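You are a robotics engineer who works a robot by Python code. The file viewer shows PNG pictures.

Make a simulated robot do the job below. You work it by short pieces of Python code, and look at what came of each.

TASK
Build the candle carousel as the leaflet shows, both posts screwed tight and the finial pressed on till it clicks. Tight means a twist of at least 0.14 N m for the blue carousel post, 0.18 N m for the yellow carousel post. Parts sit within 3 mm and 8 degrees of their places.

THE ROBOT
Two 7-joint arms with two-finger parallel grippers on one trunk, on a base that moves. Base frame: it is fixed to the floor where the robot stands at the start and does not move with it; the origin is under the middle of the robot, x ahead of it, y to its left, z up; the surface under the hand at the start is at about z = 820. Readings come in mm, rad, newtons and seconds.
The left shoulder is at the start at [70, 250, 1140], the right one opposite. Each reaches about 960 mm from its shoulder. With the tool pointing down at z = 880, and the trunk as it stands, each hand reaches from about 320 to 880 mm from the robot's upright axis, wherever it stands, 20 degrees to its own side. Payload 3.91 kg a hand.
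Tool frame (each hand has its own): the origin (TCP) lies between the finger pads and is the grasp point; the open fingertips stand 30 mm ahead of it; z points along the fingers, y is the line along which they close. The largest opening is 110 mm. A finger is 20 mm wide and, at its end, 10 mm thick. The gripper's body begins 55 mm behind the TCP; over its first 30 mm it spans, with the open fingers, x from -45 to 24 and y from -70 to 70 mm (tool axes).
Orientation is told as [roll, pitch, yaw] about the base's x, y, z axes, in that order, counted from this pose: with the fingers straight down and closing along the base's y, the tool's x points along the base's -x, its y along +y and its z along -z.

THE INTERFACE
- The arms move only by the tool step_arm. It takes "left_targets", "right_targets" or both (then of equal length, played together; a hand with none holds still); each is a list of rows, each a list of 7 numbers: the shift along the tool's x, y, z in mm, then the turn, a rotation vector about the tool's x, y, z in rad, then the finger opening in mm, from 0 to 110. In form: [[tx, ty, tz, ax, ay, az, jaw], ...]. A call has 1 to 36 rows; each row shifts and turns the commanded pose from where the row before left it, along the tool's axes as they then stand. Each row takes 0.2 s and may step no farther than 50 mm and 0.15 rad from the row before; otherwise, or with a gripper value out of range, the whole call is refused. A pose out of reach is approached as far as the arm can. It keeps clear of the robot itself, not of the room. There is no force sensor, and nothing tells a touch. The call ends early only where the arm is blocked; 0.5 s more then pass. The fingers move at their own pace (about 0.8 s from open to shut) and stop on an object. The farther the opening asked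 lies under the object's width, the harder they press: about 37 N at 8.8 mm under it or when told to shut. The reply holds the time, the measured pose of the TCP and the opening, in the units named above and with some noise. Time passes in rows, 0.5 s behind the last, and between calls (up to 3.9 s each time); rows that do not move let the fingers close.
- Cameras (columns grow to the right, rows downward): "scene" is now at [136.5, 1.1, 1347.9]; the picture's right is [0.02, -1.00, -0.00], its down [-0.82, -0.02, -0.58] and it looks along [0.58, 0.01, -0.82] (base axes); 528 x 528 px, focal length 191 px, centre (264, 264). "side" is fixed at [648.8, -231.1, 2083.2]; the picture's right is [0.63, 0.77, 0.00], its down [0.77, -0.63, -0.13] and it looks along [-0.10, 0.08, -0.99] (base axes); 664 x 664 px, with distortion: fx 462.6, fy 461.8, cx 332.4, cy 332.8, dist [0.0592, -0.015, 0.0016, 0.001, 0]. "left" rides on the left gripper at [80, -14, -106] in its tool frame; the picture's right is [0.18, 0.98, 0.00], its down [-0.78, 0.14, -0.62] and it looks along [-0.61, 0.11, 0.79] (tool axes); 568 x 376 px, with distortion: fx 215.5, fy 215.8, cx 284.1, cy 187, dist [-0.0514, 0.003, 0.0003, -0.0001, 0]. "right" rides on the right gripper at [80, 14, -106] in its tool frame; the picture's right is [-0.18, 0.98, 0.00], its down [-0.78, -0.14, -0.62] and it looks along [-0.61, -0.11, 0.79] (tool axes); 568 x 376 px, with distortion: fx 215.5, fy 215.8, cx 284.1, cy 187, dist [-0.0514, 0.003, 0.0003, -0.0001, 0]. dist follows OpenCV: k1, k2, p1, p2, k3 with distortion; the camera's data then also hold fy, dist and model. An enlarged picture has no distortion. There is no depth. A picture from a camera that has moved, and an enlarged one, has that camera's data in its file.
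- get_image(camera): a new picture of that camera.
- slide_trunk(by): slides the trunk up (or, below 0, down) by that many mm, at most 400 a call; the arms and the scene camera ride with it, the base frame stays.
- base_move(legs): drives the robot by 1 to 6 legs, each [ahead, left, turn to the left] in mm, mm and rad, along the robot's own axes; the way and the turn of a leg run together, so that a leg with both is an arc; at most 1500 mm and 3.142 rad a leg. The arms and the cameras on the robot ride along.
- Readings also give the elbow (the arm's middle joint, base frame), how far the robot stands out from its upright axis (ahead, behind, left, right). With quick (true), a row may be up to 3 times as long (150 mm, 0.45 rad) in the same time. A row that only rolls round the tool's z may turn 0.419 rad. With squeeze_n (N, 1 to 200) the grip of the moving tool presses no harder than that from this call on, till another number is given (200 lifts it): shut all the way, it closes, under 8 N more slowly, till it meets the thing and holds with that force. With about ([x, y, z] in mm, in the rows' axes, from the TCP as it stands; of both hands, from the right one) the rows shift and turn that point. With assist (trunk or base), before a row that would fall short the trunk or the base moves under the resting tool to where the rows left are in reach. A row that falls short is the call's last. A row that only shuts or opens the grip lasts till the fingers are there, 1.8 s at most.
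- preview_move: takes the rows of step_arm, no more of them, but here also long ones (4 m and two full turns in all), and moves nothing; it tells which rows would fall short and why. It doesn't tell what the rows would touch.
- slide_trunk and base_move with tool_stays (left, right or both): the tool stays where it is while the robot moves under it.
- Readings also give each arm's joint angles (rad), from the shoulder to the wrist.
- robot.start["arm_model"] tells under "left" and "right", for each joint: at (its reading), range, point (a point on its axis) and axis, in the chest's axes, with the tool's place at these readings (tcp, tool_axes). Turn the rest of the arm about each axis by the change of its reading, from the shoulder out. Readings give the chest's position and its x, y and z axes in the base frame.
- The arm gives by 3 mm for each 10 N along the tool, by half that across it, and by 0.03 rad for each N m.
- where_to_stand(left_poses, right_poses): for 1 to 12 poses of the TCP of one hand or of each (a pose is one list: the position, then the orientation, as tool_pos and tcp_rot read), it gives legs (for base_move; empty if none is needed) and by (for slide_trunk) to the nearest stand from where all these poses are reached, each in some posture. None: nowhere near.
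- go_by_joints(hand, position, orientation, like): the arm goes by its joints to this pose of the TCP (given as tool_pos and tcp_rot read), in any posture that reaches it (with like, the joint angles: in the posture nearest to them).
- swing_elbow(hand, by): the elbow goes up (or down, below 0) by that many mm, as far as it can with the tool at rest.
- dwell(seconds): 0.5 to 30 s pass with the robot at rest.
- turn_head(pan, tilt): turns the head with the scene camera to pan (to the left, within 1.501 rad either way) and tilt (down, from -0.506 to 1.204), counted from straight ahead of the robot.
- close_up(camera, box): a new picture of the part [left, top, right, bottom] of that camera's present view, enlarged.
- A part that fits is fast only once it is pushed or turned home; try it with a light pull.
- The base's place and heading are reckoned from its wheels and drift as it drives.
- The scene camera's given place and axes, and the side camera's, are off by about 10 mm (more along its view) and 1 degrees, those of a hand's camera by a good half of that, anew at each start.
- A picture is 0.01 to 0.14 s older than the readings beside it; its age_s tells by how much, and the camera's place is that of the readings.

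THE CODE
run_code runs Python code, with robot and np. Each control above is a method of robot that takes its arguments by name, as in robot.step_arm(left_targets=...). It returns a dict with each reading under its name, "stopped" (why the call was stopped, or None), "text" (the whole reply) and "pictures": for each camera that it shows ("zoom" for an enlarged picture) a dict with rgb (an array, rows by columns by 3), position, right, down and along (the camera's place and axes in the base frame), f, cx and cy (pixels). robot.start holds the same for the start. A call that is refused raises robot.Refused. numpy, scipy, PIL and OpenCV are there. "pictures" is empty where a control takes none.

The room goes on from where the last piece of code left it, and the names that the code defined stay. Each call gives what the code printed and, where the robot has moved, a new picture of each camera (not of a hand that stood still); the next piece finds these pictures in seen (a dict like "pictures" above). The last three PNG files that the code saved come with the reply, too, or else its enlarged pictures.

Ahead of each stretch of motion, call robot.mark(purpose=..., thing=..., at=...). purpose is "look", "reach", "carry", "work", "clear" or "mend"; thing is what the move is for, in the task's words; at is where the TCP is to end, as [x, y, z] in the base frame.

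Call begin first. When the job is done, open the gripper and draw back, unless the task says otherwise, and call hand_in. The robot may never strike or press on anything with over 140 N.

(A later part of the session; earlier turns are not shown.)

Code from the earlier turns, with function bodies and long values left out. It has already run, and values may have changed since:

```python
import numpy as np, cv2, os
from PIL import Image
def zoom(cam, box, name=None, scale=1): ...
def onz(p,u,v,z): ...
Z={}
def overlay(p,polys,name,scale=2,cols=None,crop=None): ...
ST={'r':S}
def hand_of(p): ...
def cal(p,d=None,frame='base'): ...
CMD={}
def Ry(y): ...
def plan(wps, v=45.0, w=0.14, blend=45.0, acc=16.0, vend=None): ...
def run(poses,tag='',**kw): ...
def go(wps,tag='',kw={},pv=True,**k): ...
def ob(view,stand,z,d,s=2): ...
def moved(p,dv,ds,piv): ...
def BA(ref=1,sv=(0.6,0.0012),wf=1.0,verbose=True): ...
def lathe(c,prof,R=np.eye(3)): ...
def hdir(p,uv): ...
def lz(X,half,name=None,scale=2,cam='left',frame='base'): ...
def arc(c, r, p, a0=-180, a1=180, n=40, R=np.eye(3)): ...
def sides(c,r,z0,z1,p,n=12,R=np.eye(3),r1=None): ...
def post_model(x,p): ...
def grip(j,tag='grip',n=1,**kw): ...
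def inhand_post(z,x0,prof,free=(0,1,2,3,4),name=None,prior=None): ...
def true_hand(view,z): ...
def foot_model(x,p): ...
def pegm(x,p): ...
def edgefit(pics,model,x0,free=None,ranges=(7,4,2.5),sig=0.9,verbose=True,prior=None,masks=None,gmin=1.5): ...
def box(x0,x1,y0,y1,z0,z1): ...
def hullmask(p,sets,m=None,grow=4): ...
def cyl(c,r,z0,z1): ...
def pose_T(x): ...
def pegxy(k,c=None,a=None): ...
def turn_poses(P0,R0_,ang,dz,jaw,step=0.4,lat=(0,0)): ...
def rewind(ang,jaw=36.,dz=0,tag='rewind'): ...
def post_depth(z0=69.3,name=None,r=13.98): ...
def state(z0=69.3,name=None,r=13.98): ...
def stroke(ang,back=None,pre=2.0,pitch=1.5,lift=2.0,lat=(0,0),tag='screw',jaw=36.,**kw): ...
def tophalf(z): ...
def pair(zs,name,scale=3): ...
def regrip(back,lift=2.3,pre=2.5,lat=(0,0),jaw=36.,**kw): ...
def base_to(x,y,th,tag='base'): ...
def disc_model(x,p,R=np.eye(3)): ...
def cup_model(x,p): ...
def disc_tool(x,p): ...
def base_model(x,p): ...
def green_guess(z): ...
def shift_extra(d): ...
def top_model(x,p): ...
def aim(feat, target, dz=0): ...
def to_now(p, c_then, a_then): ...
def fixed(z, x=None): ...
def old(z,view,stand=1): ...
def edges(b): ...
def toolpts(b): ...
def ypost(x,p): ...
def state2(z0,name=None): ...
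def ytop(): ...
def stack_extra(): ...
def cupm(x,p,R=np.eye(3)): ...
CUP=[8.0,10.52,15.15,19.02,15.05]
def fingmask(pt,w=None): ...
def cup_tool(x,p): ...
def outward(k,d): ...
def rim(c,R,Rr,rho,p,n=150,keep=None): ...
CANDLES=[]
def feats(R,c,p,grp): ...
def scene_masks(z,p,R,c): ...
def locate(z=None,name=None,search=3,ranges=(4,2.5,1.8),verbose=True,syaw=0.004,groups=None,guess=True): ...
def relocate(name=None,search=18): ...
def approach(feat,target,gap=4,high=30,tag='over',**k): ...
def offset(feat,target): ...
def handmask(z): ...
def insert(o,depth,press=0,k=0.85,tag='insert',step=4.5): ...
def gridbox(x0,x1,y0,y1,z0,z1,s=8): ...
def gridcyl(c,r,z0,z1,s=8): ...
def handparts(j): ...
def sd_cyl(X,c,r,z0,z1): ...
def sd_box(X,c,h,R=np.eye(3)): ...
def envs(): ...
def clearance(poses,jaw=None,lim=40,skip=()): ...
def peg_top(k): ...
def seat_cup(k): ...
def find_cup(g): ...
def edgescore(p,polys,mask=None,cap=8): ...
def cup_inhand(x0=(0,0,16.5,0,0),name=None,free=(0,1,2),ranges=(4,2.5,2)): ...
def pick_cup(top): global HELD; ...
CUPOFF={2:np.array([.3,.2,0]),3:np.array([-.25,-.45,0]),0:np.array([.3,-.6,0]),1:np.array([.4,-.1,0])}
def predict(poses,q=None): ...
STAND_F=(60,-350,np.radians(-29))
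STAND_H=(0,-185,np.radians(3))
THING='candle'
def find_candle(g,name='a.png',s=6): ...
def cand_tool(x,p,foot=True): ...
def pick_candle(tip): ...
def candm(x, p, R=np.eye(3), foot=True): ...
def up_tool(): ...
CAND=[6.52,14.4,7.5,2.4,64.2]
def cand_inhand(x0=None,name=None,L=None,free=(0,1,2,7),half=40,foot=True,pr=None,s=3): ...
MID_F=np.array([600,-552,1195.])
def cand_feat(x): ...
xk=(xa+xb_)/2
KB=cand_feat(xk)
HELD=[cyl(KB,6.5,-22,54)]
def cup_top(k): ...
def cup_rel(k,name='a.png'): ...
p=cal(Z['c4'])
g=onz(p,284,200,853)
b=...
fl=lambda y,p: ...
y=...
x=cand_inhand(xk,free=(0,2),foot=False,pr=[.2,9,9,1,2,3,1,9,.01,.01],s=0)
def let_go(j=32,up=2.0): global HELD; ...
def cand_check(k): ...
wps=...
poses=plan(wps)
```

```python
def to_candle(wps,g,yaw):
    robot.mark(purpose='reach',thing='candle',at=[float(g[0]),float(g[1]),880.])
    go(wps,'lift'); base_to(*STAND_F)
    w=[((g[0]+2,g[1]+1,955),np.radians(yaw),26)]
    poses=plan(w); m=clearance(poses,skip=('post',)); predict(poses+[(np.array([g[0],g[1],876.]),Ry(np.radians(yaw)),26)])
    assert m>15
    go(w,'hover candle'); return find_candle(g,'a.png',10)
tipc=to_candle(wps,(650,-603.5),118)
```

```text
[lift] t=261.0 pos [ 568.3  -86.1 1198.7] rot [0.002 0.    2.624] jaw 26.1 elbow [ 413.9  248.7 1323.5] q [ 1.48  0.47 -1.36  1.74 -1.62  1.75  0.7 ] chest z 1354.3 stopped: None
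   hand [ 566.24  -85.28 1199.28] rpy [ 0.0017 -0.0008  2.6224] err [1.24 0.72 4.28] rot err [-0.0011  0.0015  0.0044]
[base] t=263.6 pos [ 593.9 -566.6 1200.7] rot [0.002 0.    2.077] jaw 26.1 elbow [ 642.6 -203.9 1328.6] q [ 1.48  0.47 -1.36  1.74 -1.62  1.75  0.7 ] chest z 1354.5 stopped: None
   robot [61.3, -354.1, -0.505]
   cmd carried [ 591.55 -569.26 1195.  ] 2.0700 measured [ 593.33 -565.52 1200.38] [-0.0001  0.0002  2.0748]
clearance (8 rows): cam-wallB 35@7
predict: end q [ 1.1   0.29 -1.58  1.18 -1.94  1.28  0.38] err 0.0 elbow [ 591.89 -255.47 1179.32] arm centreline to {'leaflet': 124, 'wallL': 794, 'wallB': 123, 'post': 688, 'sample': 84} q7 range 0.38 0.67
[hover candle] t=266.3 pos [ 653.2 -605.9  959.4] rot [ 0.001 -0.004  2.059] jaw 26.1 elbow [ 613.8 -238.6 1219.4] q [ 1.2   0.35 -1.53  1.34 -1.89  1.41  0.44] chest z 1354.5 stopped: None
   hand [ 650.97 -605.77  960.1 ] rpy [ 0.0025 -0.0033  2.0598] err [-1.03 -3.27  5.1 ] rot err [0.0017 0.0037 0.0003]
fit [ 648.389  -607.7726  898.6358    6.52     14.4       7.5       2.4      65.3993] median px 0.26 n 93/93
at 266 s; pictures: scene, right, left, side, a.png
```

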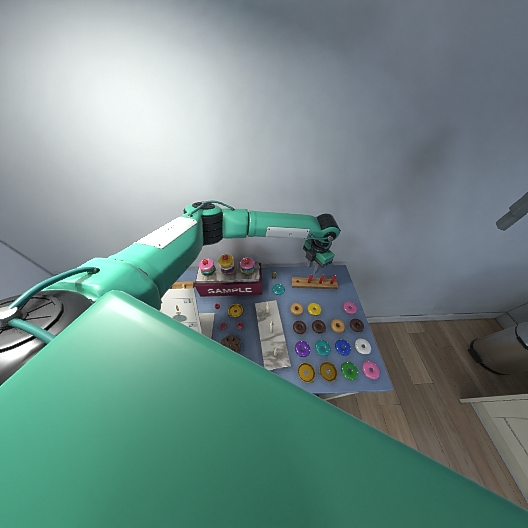

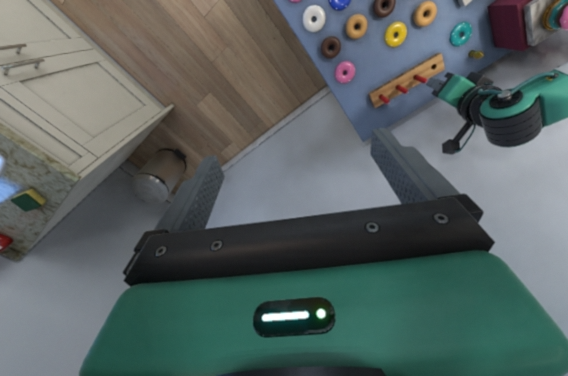

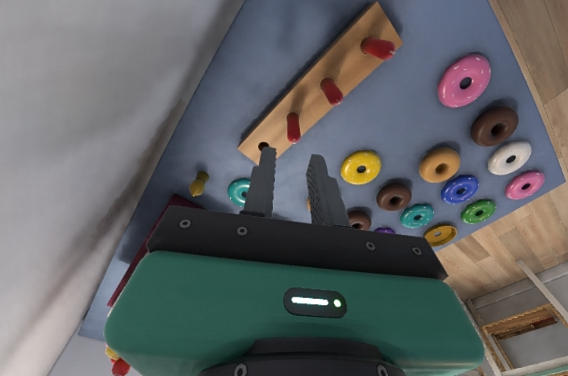

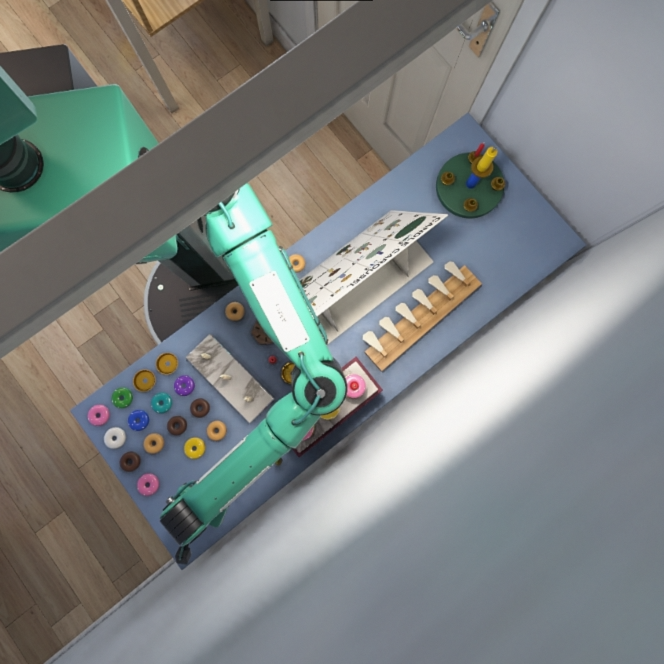

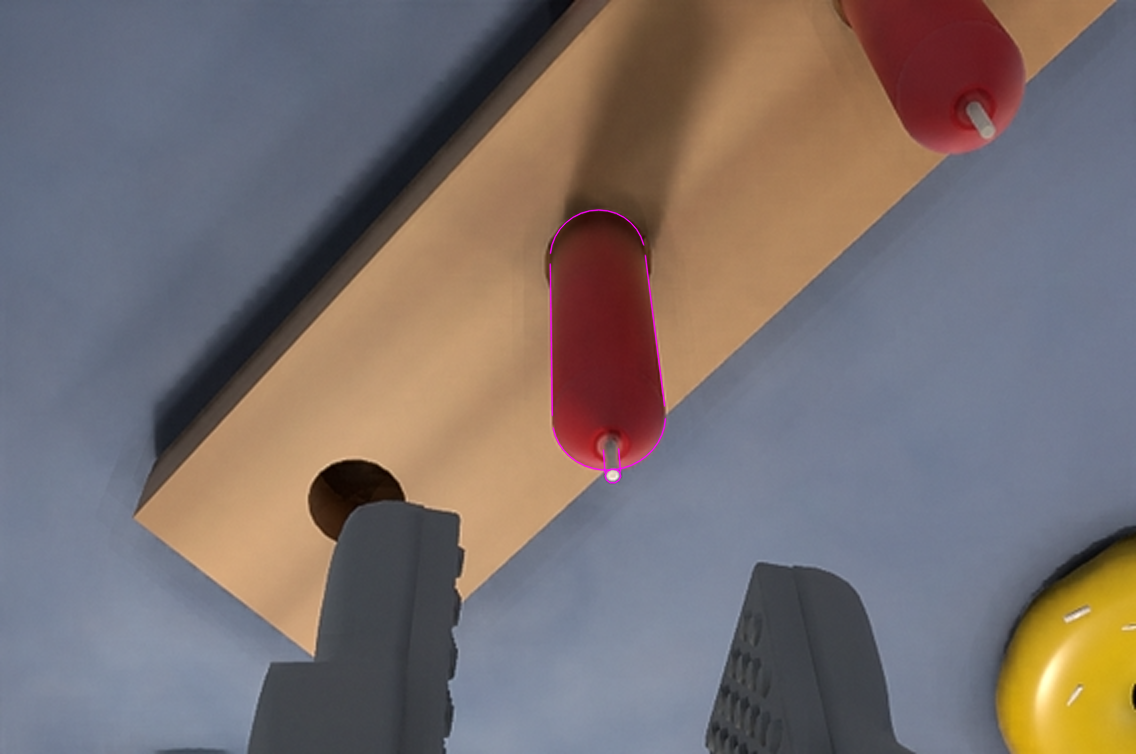

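```python
Z['fin_c2']=lz([691,-450,840],35,'c.png')
def take_candle(tip,yaw,k):
    global HELD,xk,KB
    robot.mark(purpose='reach',thing='candle',at=[float(v) for v in tip+[0,0,-19]])
    pick_candle(tip); x=cand_inhand(name='b.png')
    if not(abs(x[0])<3.5 and abs(x[1])<2.2 and -24<x[2]<-16): print('NOT GRIPPED'); return False
    grip(0,'grip candle',squeeze_n=20); HELD=[cyl([1,0],6.5,-21,56)]; tl=up_tool()
    if not 10.5<ST['r']['left_grip_width']<13.5: print('ODD WIDTH'); return False
    robot.mark(purpose='carry',thing='candle',at=[float(v) for v in pegxy(k)+[0,0,75]])
    P=CMD['P'].copy(); poses=[(P+[0,0,d],CMD['R'],0) for d in (3,9,18)]; sv=dict(CMD); CMD['P']=poses[-1][0]
    poses+=plan([(P+[0,0,110],None,None),(MID_F,np.radians(yaw),None)],acc=22); CMD.update(sv)
    run(poses,'lift candle')
    x0=np.array([x[0]+.5,0,x[2]-.5,*CAND,0,(tl[1]+x[9])/2]); x0[7]=74.45
    xk=cand_inhand(x0,name='a.png',free=(0,1,2,8,9),pr=[9,.15,2,1,2,3,1,9,.01,.004],s=2); KB=cand_feat(xk); print('bottom in tool',KB); HELD=[cyl(KB,6.5,-22,KB[2]+1.5)]
    return True
ok=take_candle(tipc,118,0)
```

```text
[at candle] t=267.8 pos [ 649.4 -606.1  878.6] rot [ 0.001 -0.004  2.059] jaw 26.1 elbow [ 592.6 -254.  1180.7] q [ 1.11  0.29 -1.57  1.2  -1.95  1.29  0.39] chest z 1354.5 stopped: None
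   hand [ 648.32 -604.79  878.58] rpy [ 0.0011 -0.002   2.0573] err [-1.1  -0.29  4.04] rot err [ 0.0013  0.0019 -0.0022]
fit [  1.3175   0.222  -20.7704   6.52    14.4      7.5      2.4     64.2655   0.0011   0.002 ] median px 0.27 n 94/95
[grip candle] t=268.9 pos [ 649.8 -605.4  878.8] rot [ 0.003 -0.004  2.059] jaw 12.2 elbow [ 595.2 -251.5 1180.7] q [ 1.11  0.29 -1.57  1.2  -1.95  1.29  0.39] chest z 1354.5 stopped: None
   hand [ 649.86 -605.86  878.9 ] rpy [ 0.0022 -0.0021  2.0596] err [ 0.44 -1.36  4.36] rot err [0.0008 0.0029 0.0001]
[lift candle] t=271.9 pos [ 601.5 -553.4 1200.1] rot [ 0.003 -0.004  2.059] jaw 12.2 elbow [ 641.3 -191.5 1321.4] q [ 1.47  0.5  -1.35  1.76 -1.62  1.76  0.67] chest z 1354.5 stopped: None
   hand [ 601.05 -551.95 1199.45] rpy [ 0.0041 -0.0025  2.0584] err [1.05 0.05 4.45] rot err [ 0.0003  0.0047 -0.0011]
fit [  1.2007   0.1129 -20.1588   6.52    14.4      7.5      2.4     74.45     0.0026   0.0074] median px 0.23 n 51/95
bottom in tool [ 1.75 -0.08 54.29]
at 272 s; pictures: scene, left, side, c.png, b.png, a.png
```

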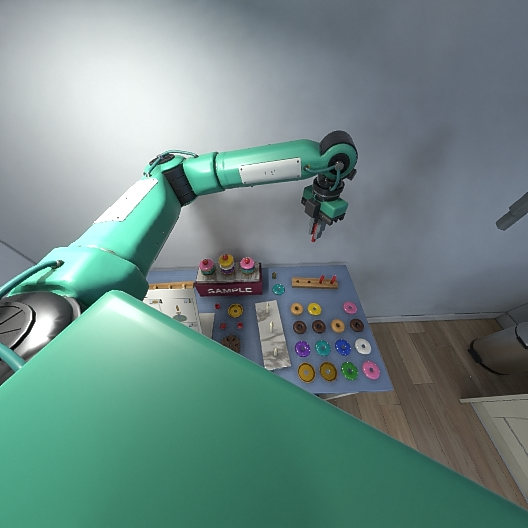

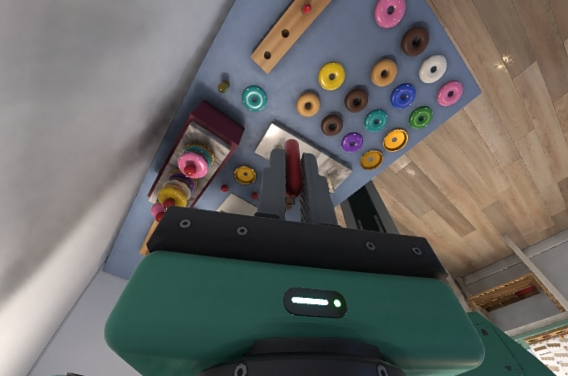

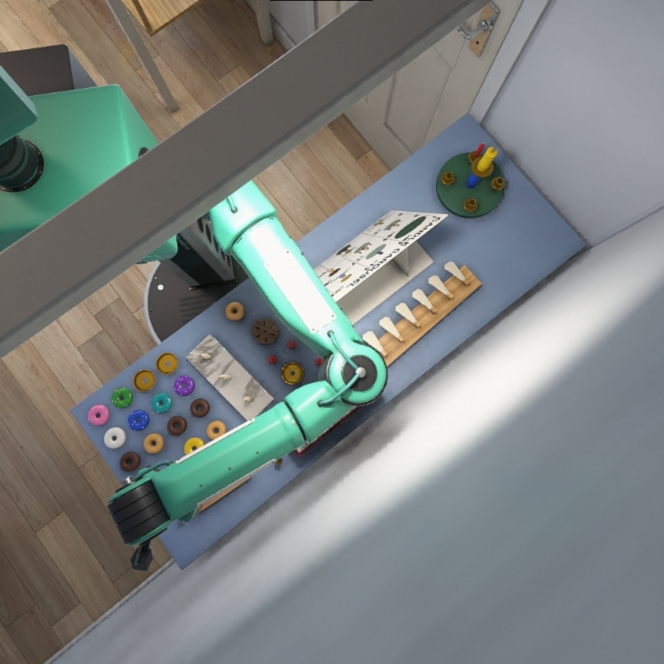

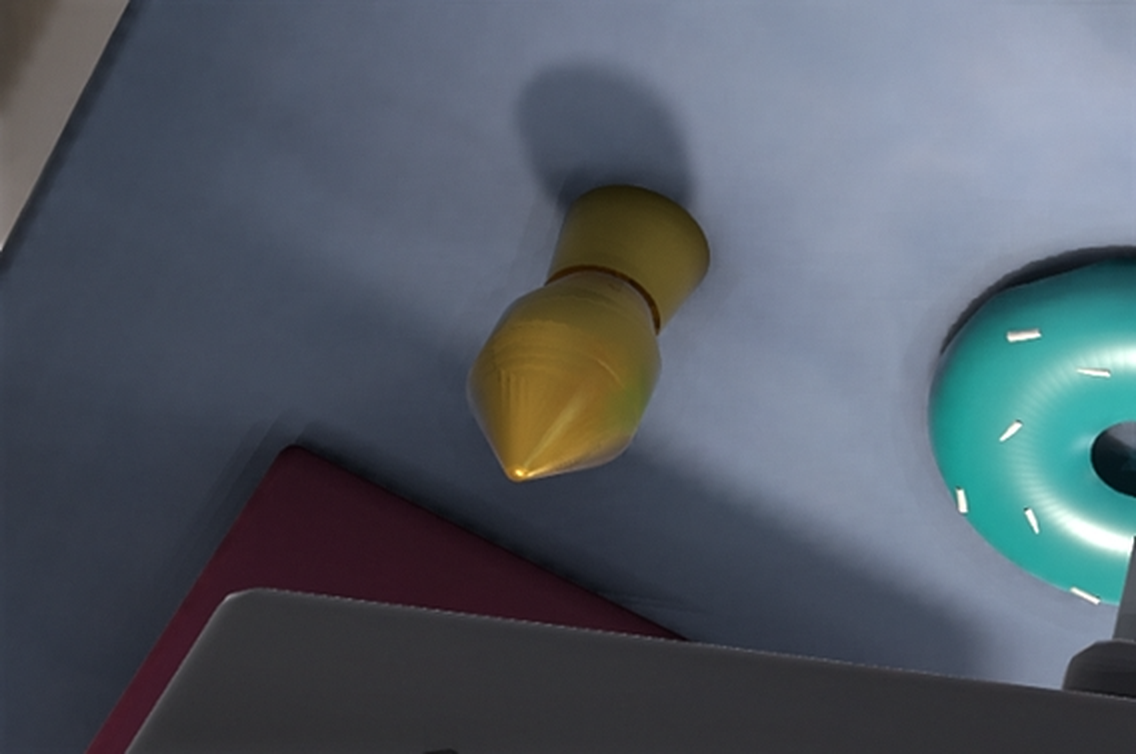

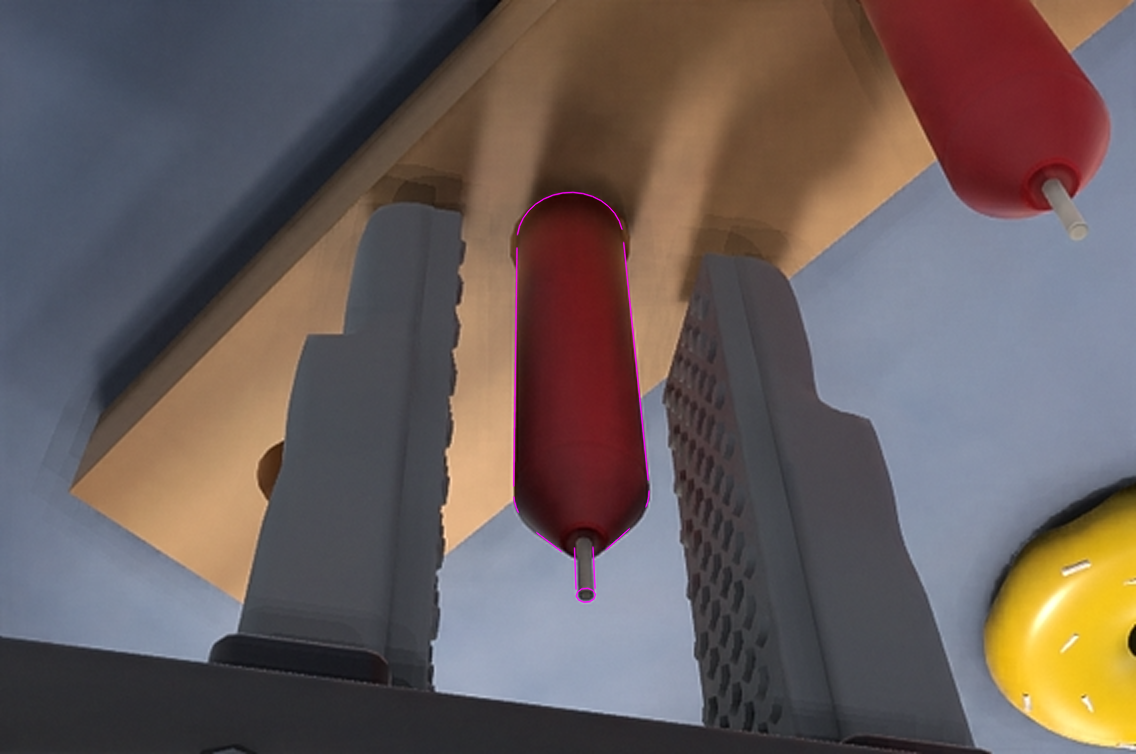

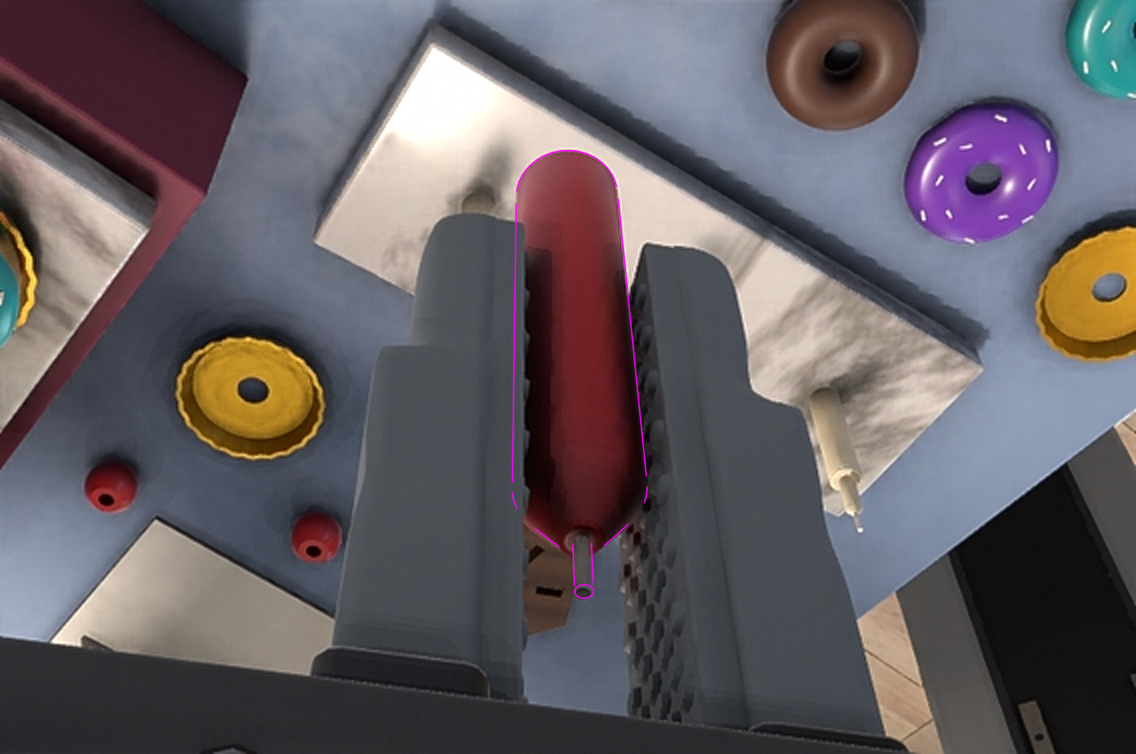

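```python
def to_cup(k,wps):
    base_to(*STAND_H)
    poses=plan(wps); m=clearance(poses); predict(poses)
    assert m>18
    go(wps,'hover cup'); relocate('b.png')
hv=outward(0,12); hv[2]=1000
wps=[((545,200,1195),np.radians(178),None),((530,430,1140),np.radians(203),None),(hv+[6,0,55],np.radians(209),None),(hv,np.radians(210),None)]
to_cup(0,wps)
```

```text
[base] t=274.3 pos [ 559.2  -61.8 1200.5] rot [ 0.003 -0.001  2.617] jaw 12.2 elbow [ 401.1  267.5 1323.3] q [ 1.47  0.5  -1.35  1.76 -1.62  1.76  0.67] chest z 1355.4 stopped: None
   robot [-4.6, -179.0, 0.054]
   cmd carried [ 557.14  -61.78 1195.  ] 2.6175 measured [ 558.88  -60.35 1201.22] [ 0.0039 -0.0008  2.613 ]
clearance (17 rows): cam-wallL 33@16; box-post 35@16
predict: end q [ 1.1   1.29 -1.4   1.29 -1.61  1.27  0.46] err 0.0 elbow [ 149.82  459.44 1300.78] arm centreline to {'leaflet': 249, 'wallL': 124, 'wallB': 217, 'post': 168, 'sample': 356} q7 range 0.46 0.7
[hover cup] t=278.8 pos [ 500.2  497.6 1005.5] rot [ 0.002 -0.006 -2.618] jaw 12.2 elbow [ 142.5  459.4 1303.6] q [ 1.09  1.3  -1.37  1.31 -1.62  1.28  0.47] chest z 1358.3 stopped: None
   hand [ 499.53  497.78 1005.49] rpy [ 0.0036 -0.008  -2.6189] err [-1.49 -3.44  5.49] rot err [-0.0071  0.0051 -0.0009]
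carousel now [442.   446.66 838.  ] moved [0.51 2.27 0.  ] angle 43.33
  true hand [ 500.97  501.32 1003.44]  minus cmd [-0.04  0.1   3.44] rot-cmd [-0.0093  0.0031 -0.0001] | fit z 840.05 tilt 0.0022 0.0021
at 279 s; pictures: scene, right, left, side, b.png
```

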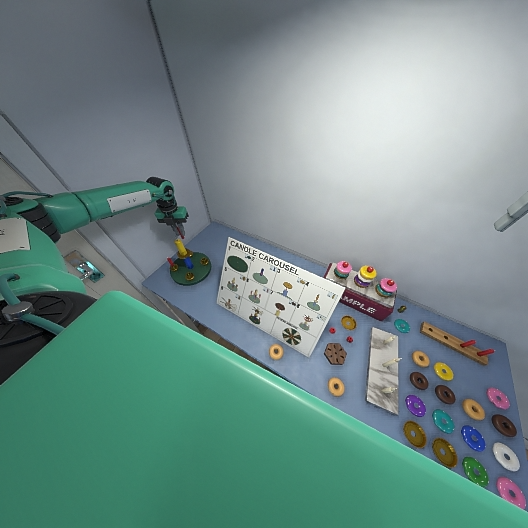

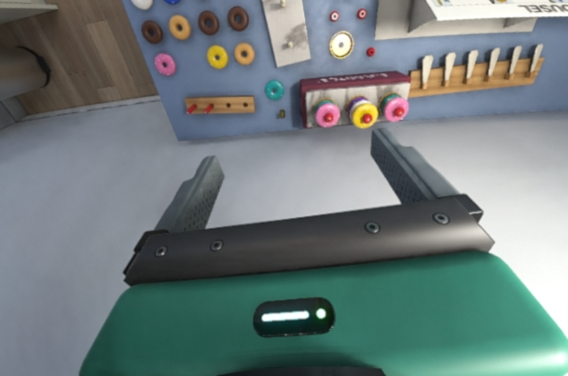

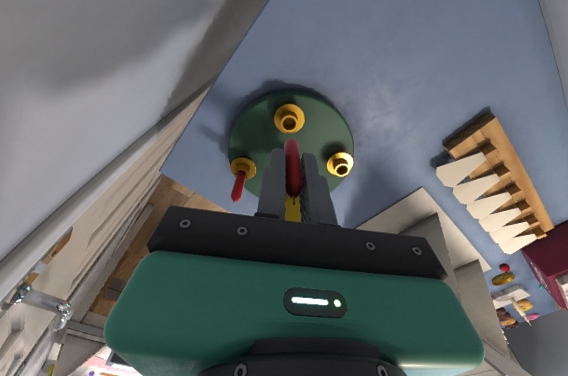

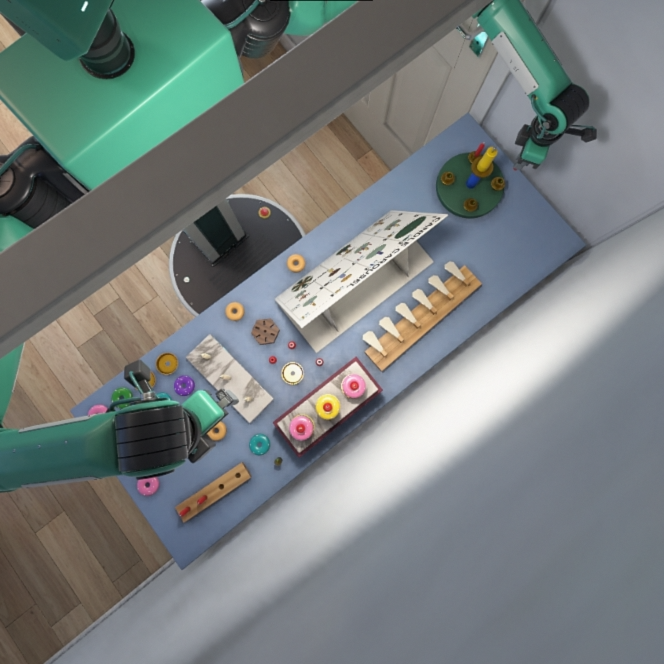

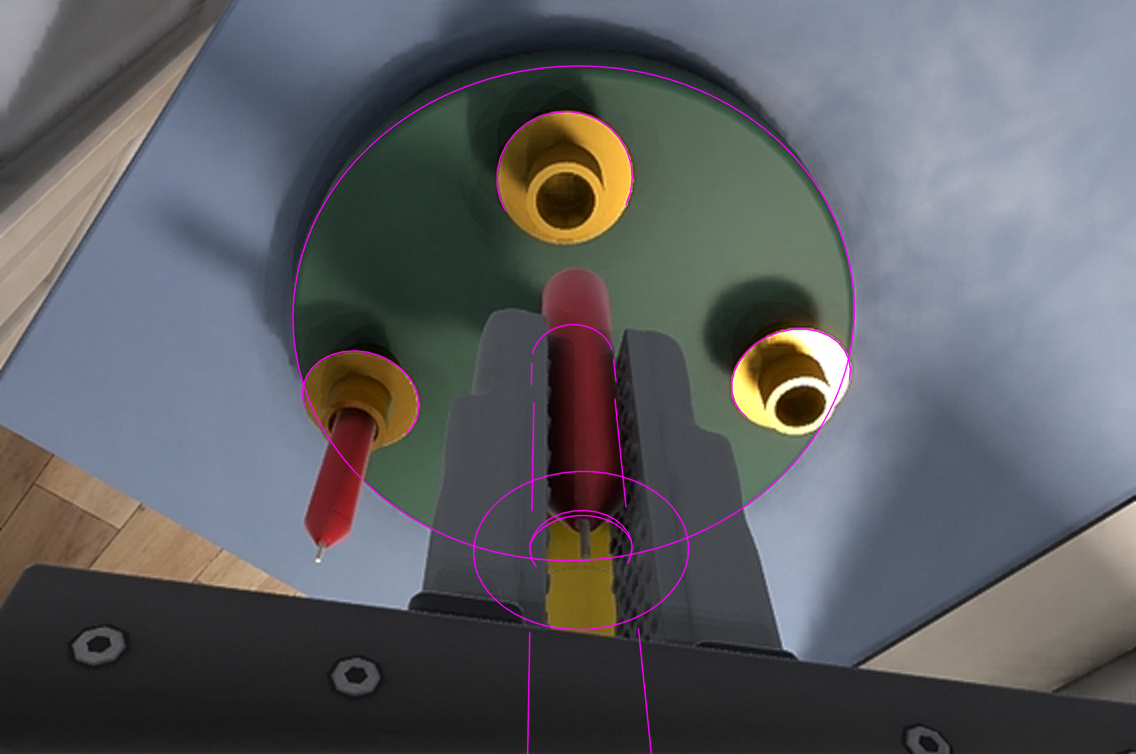

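```python
Z['bl_c']=fixed(zoom('left',[420,105,570,204],'c.png',2))
def seat_candle(k):
    approach(KB,cup_top(k),gap=5.5); locate(); o=cup_rel(k,'b.png')
    if np.hypot(*o[:2])>2.5 or not 2<o[2]<8: print('NOT INSERTED'); return False
    insert(o,13.6,press=4); locate()
    x=cand_inhand(xk,name='a.png',free=(0,2),foot=False,pr=[.2,9,9,1,2,3,1,9,.01,.01],s=0)
    t=ST['Th']+ST['Rt']@x[:3]-pegxy(k); print('tip',t)
    if abs(t[2]-95)>1.3: print('NOT HOME'); return False
    let_go(26,3.5); CANDLES.append(k); cand_check(k); return True
ok=seat_candle(0)
```

```text
Traceback (most recent call last):
  File "code131", line 1, in <module>
    Z['bl_c']=fixed(zoom('left',[420,105,570,204],'c.png',2))
                    ~~~~^^^^^^^^^^^^^^^^^^^^^^^^^^^^^^^^^^^^
  File "code2", line 3, in zoom
    r = robot.close_up(camera=cam, box=[int(b) for b in box])
Refused: 570 is not a number from 0 to 568
at 279 s; pictures: none, as the robot has not moved
```

```python
Z['bl_c']=fixed(zoom('left',[418,105,568,204],'c.png',2))
def seat_candle(k):
    approach(KB,cup_top(k),gap=5.5); locate(); o=cup_rel(k,'b.png')
    if np.hypot(*o[:2])>2.5 or not 2<o[2]<8: print('NOT INSERTED'); return False
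    insert(o,13.6,press=4); locate()
    x=cand_inhand(xk,name='a.png',free=(0,2),foot=False,pr=[.2,9,9,1,2,3,1,9,.01,.01],s=0)
    t=ST['Th']+ST['Rt']@x[:3]-pegxy(k); print('tip',t)
    if abs(t[2]-95)>1.3: print('NOT HOME'); return False
    let_go(26,3.5); CANDLES.append(k); cand_check(k); return True
ok=seat_candle(0)
```

```text
[over] t=280.4 pos [490.8 489.3 933. ] rot [ 0.002 -0.006 -2.618] jaw 12.2 elbow [ 153.6  452.7 1280.7] q [ 0.98  1.25 -1.4   1.26 -1.62  1.14  0.47] chest z 1358.3 stopped: None
   hand [488.02 490.9  934.22] rpy [-0.0001 -0.0077 -2.6215] err [-4.15 -2.86  5.86] rot err [-0.0037  0.0068 -0.0036]
  true hand [490.46 493.31 932.35]  minus cmd [-1.71 -0.45  3.99] rot-cmd [-0.0067  0.0043 -0.0005] | fit z 839.85 tilt 0.0030 0.0024
fit [ 3.227   0.0514 60.9679  0.0036  0.0071] median px 0.24 n 113/148
  foot minus mouth (direct) [-1.32 -0.58  6.69]  cup off its model [-0.42  0.17 -0.64]
[insert] t=282.3 pos [491.5 489.9 913.3] rot [-0.002 -0.003 -2.615] jaw 12.2 elbow [ 160.2  451.1 1270.4] q [ 0.95  1.22 -1.41  1.22 -1.62  1.11  0.46] chest z 1359.2 stopped: None
   hand [490.81 490.94 912.49] rpy [ 0.0001 -0.0012 -2.62  ] err [-2.48 -3.32  8.43] rot err [-0.0006  0.001  -0.002 ]
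  true hand [491.96 493.75 912.32]  minus cmd [-1.33 -0.51  8.25] rot-cmd [-0.0027 -0.0004  0.002 ] | fit z 838.15 tilt 0.0021 0.0014
fit [  1.161    0.1129 -19.9828   6.52    14.4      7.5      2.4     74.45     0.0026   0.0074] median px 0.43 n 35/79
tip [-0.12 -0.62 94.3 ]
[open] t=283.4 pos [492.2 490.3 911.4] rot [ 0.    -0.001 -2.615] jaw 26.0 elbow [ 162.9  450.6 1272.2] q [ 0.95  1.23 -1.41  1.22 -1.62  1.1   0.46] chest z 1358.6 stopped: None
   hand [491.15 491.27 913.15] rpy [ 0.0014 -0.0016 -2.6181] err [-2.14 -2.99  5.58] rot err [-0.002   0.0006 -0.0001]
fit [  1.7946  -0.3623 -22.3892   6.52    14.4      7.5      2.4     58.      -0.0007   0.0016] median px 0.33 n 79/79
standing candle: tip [ 0.2  -0.11 94.82] side tilt -0.002
at 283 s; pictures: scene, left, side, c.png, b.png, a.png
```

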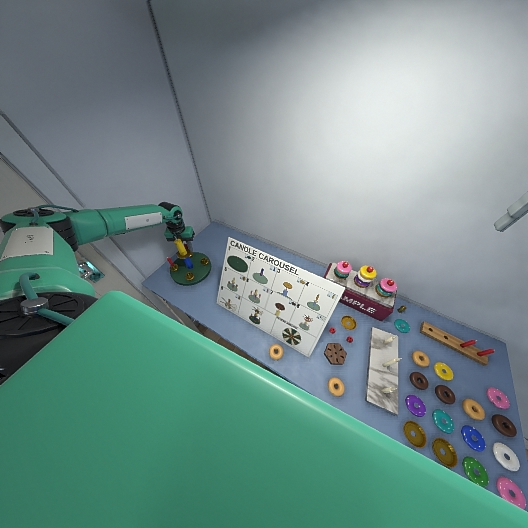

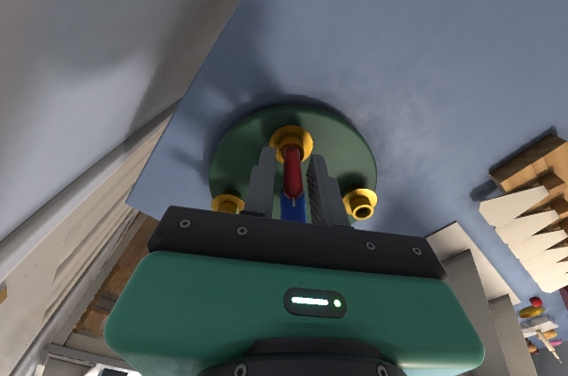

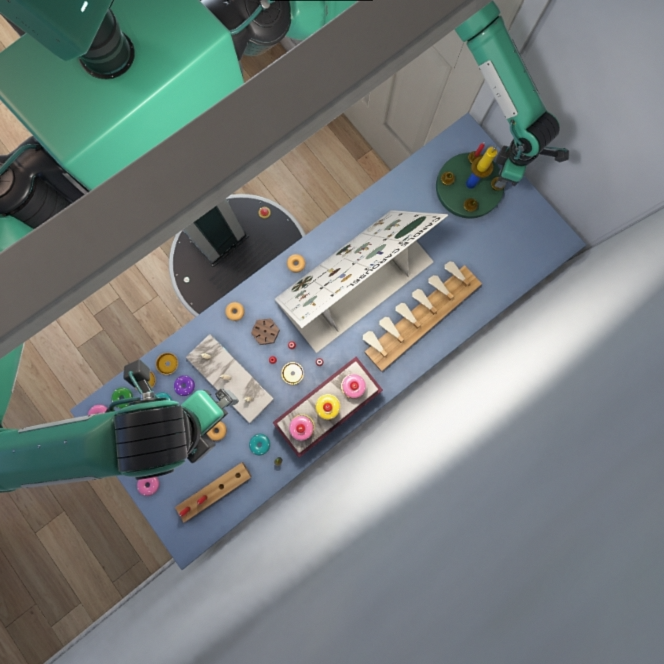

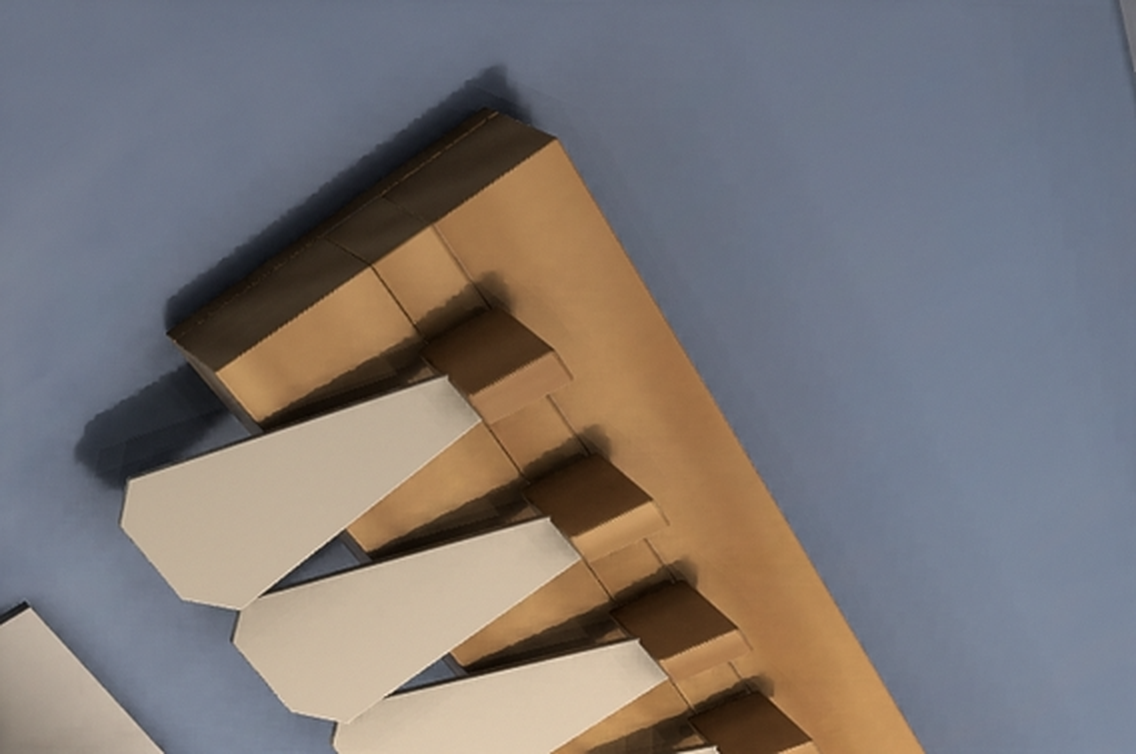

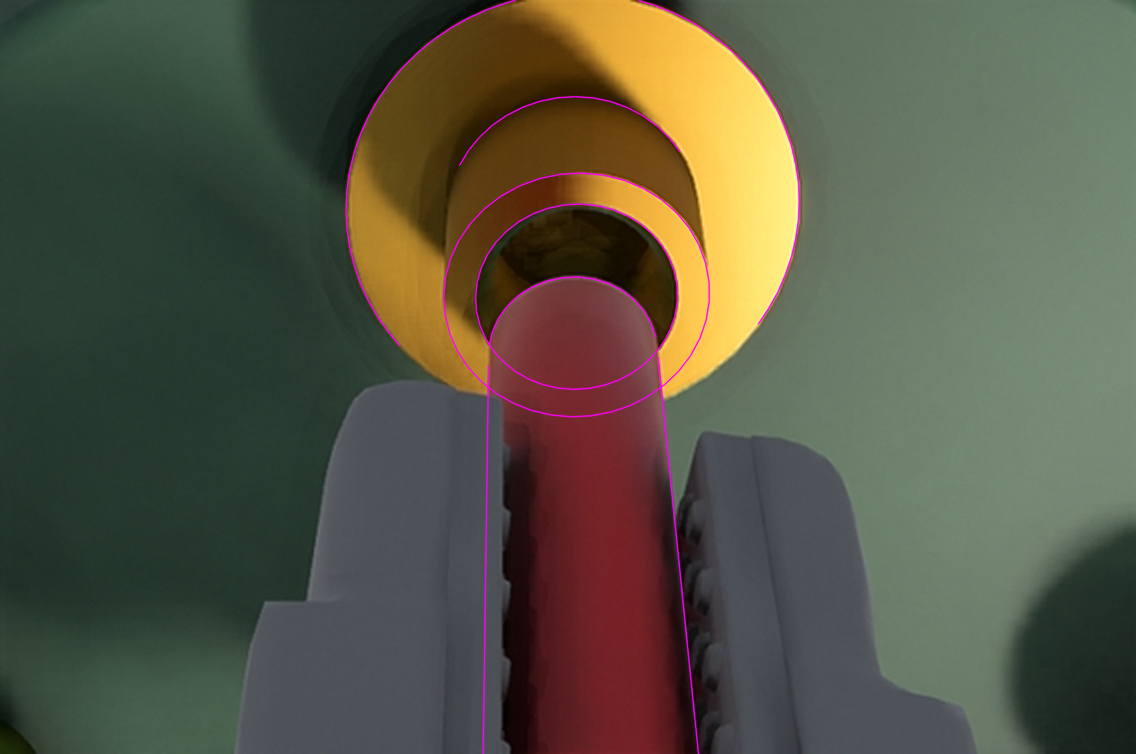

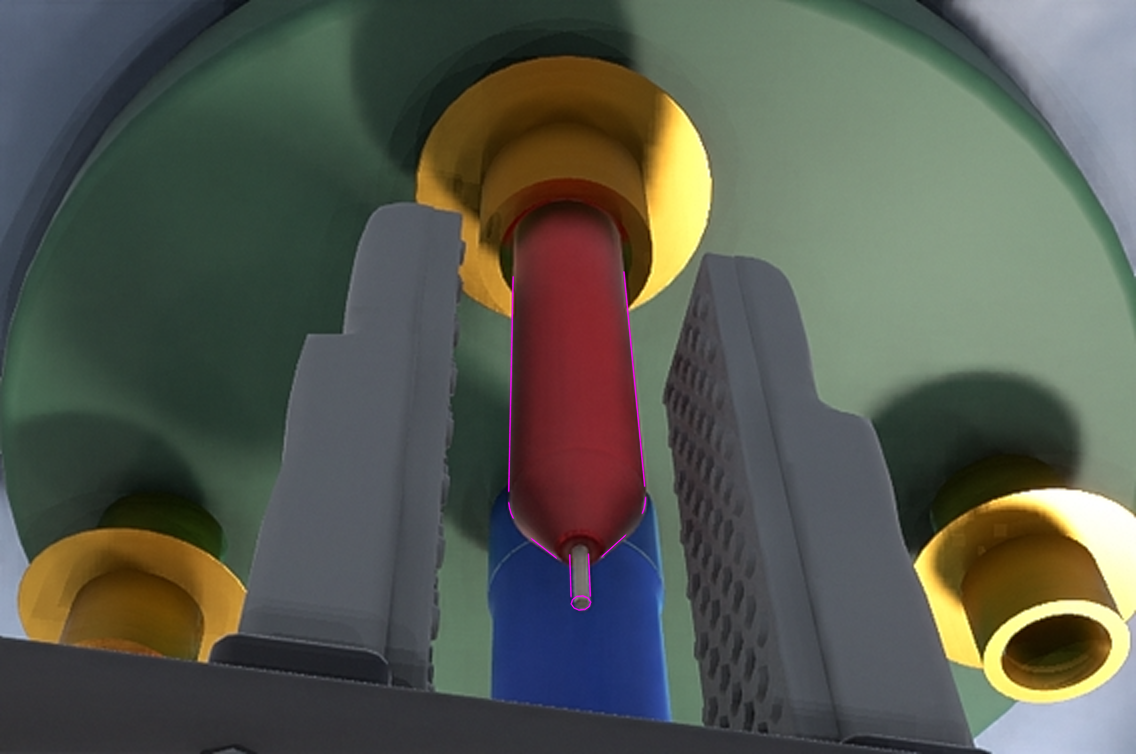

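```python
wps=[(np.r_[outward(0,4)[:2],1005],None,None),((530,430,1150),np.radians(185),None),((545,200,1195),np.radians(140),None),((565,-86,1195),np.radians(86),26)]
poses=plan(wps); m=clearance(poses); predict(poses)
tipc=to_candle(wps,(644,-655),60)
```

```text
clearance (21 rows): fing-candle0 5@0; box-post 9@0; fing-cup0 11@0; wrist-post 24@0; fing-post 30@0; body-post 31@0; body-candle0 34@0; box-candle0 37@0; cam-wallL 38@1
predict: end q [ 1.45  0.44 -1.35  1.71 -1.66  1.76 -0.44] err 0.0 elbow [ 413.25  245.4  1318.11] arm centreline to {'leaflet': 239, 'wallL': 129, 'wallB': 210, 'post': 97, 'sample': 348} q7 range -0.44 0.48
[lift] t=288.7 pos [ 567.3  -87.7 1198.9] rot [0.006 0.005 1.509] jaw 26.0 elbow [ 412.4  246.7 1323.3] q [ 1.48  0.44 -1.35  1.71 -1.62  1.75 -0.43] chest z 1353.9 stopped: None
   hand [ 566.49  -87.09 1199.88] rpy [0.0055 0.0063 1.5059] err [ 1.49 -1.09  4.88] rot err [-0.0059  0.0059  0.0049]
[base] t=291.1 pos [ 593.3 -571.6 1198.8] rot [0.006 0.005 0.96 ] jaw 26.0 elbow [ 636.6 -204.4 1320.8] q [ 1.48  0.44 -1.35  1.71 -1.62  1.76 -0.43] chest z 1353.7 stopped: None
   robot [58.2, -347.3, -0.499]
   cmd carried [ 591.72 -567.2  1195.  ] 0.9480 measured [ 592.56 -570.76 1197.85] [0.0075 0.0045 0.9604]
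clearance (9 rows): 
predict: end q [ 1.11  0.13 -1.56  0.99 -1.93  1.28 -0.68] err 0.0 elbow [ 569.62 -309.49 1177.4 ] arm centreline to {'leaflet': 140, 'wallL': 791, 'wallB': 129, 'post': 696, 'sample': 100} q7 range -0.68 -0.44
[hover candle] t=293.9 pos [ 644.  -653.1  957.3] rot [0.006 0.009 1.049] jaw 26.0 elbow [ 597.2 -286.7 1213.6] q [ 1.21  0.2  -1.52  1.18 -1.88  1.41 -0.61] chest z 1352.4 stopped: None
   hand [ 644.58 -653.77  958.02] rpy [0.0068 0.0085 1.0461] err [-1.42  0.23  3.02] rot err [-0.0039  0.0102 -0.0011]
fit [ 645.6248 -655.7575  897.5161    6.52     14.4       7.5       2.4      65.5313] median px 0.27 n 93/93
at 294 s; pictures: scene, right, left, side, a.png
```

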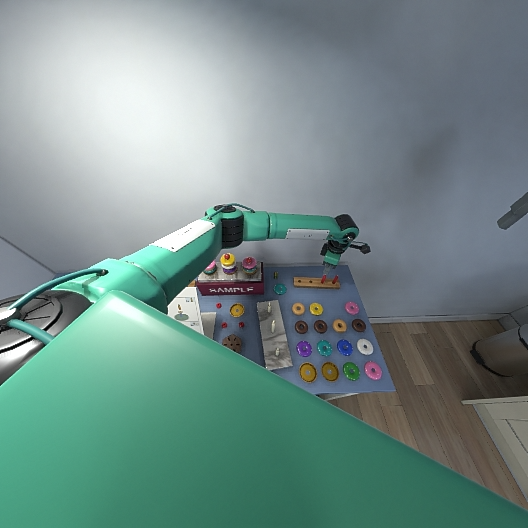

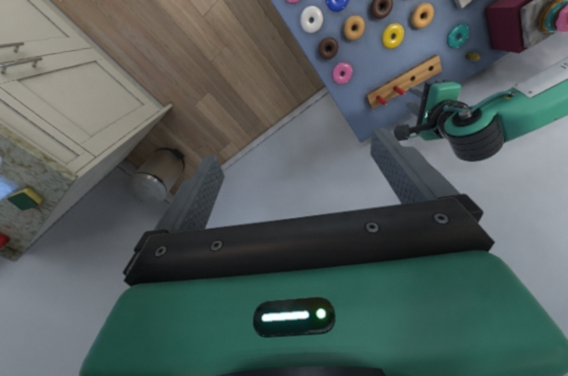

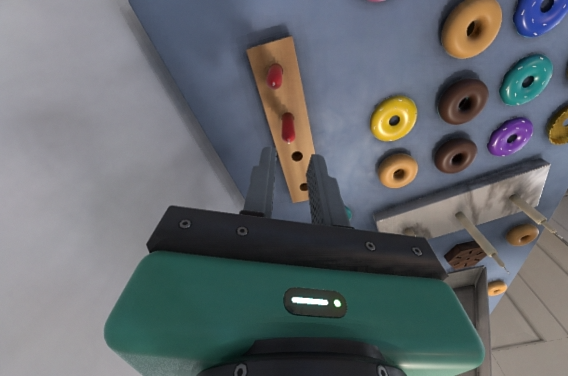

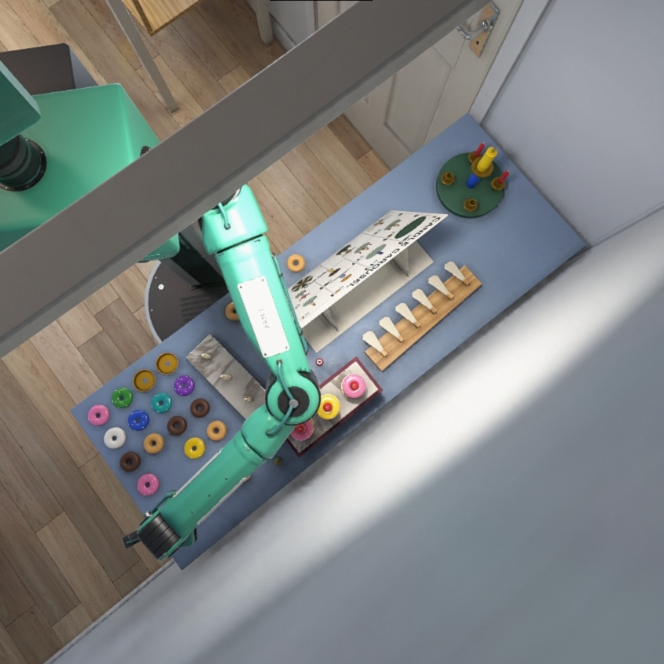

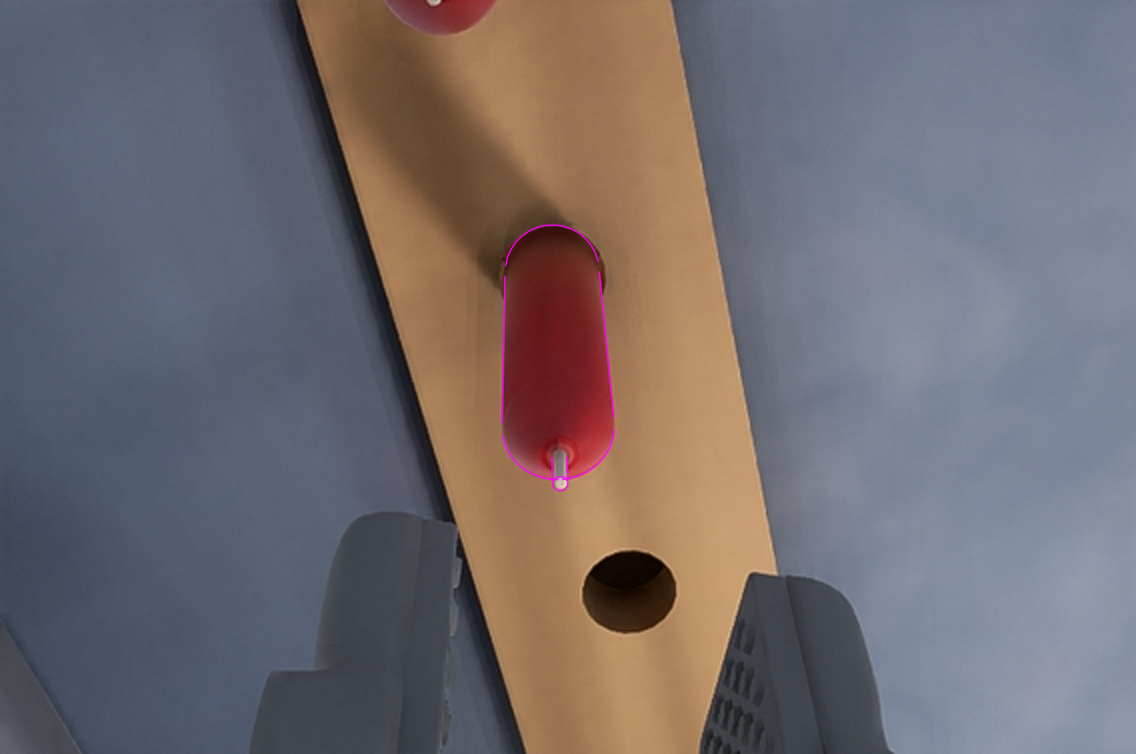

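```python
def on_ray(t,z=899.2):
    c=cal(ST['p'])['position']; return t+(c-t)*(z-t[2])/(c[2]-t[2])
ok=take_candle(on_ray(tipc),58,3)
```

```text
[at candle] t=295.3 pos [ 646.2 -656.2  880.6] rot [0.008 0.007 1.049] jaw 26.0 elbow [ 567.2 -308.1 1186.2] q [ 1.11  0.12 -1.57  0.99 -1.92  1.28 -0.69] chest z 1361.1 stopped: None
   hand [ 645.62 -656.36  881.66] rpy [0.0077 0.0082 1.0474] err [-1.18  0.42  4.48] rot err [-0.0033  0.0107  0.0002]
fit [ -0.3792   1.7803 -17.6796   6.52    14.4      7.5      2.4     63.9521   0.0077  -0.0082] median px 0.30 n 94/95
[grip candle] t=296.5 pos [ 645.9 -656.   880.3] rot [0.01  0.005 1.048] jaw 11.9 elbow [ 567.2 -308.1 1186.2] q [ 1.11  0.12 -1.57  0.98 -1.92  1.28 -0.69] chest z 1361.1 stopped: None
   hand [ 645.68 -656.75  880.34] rpy [0.0107 0.0052 1.0464] err [-1.12  0.03  3.17] rot err [ 0.0009  0.0118 -0.0008]
[lift candle] t=299.3 pos [ 600.2 -552.6 1198.4] rot [0.007 0.    1.015] jaw 11.9 elbow [ 636.7 -184.7 1329.9] q [ 1.47  0.49 -1.37  1.74 -1.62  1.74 -0.39] chest z 1360.0 stopped: None
   hand [ 599.47 -552.01 1198.93] rpy [0.0097 0.0001 1.012 ] err [-0.53 -0.01  3.93] rot err [ 0.005   0.0082 -0.0003]
fit [ -0.635   -0.1395 -18.5916   6.52    14.4      7.5      2.4     74.45    -0.0017  -0.0028] median px 0.22 n 50/95
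bottom in tool [-0.84 -0.02 55.86]
at 299 s; pictures: scene, left, side, b.png, a.png
```

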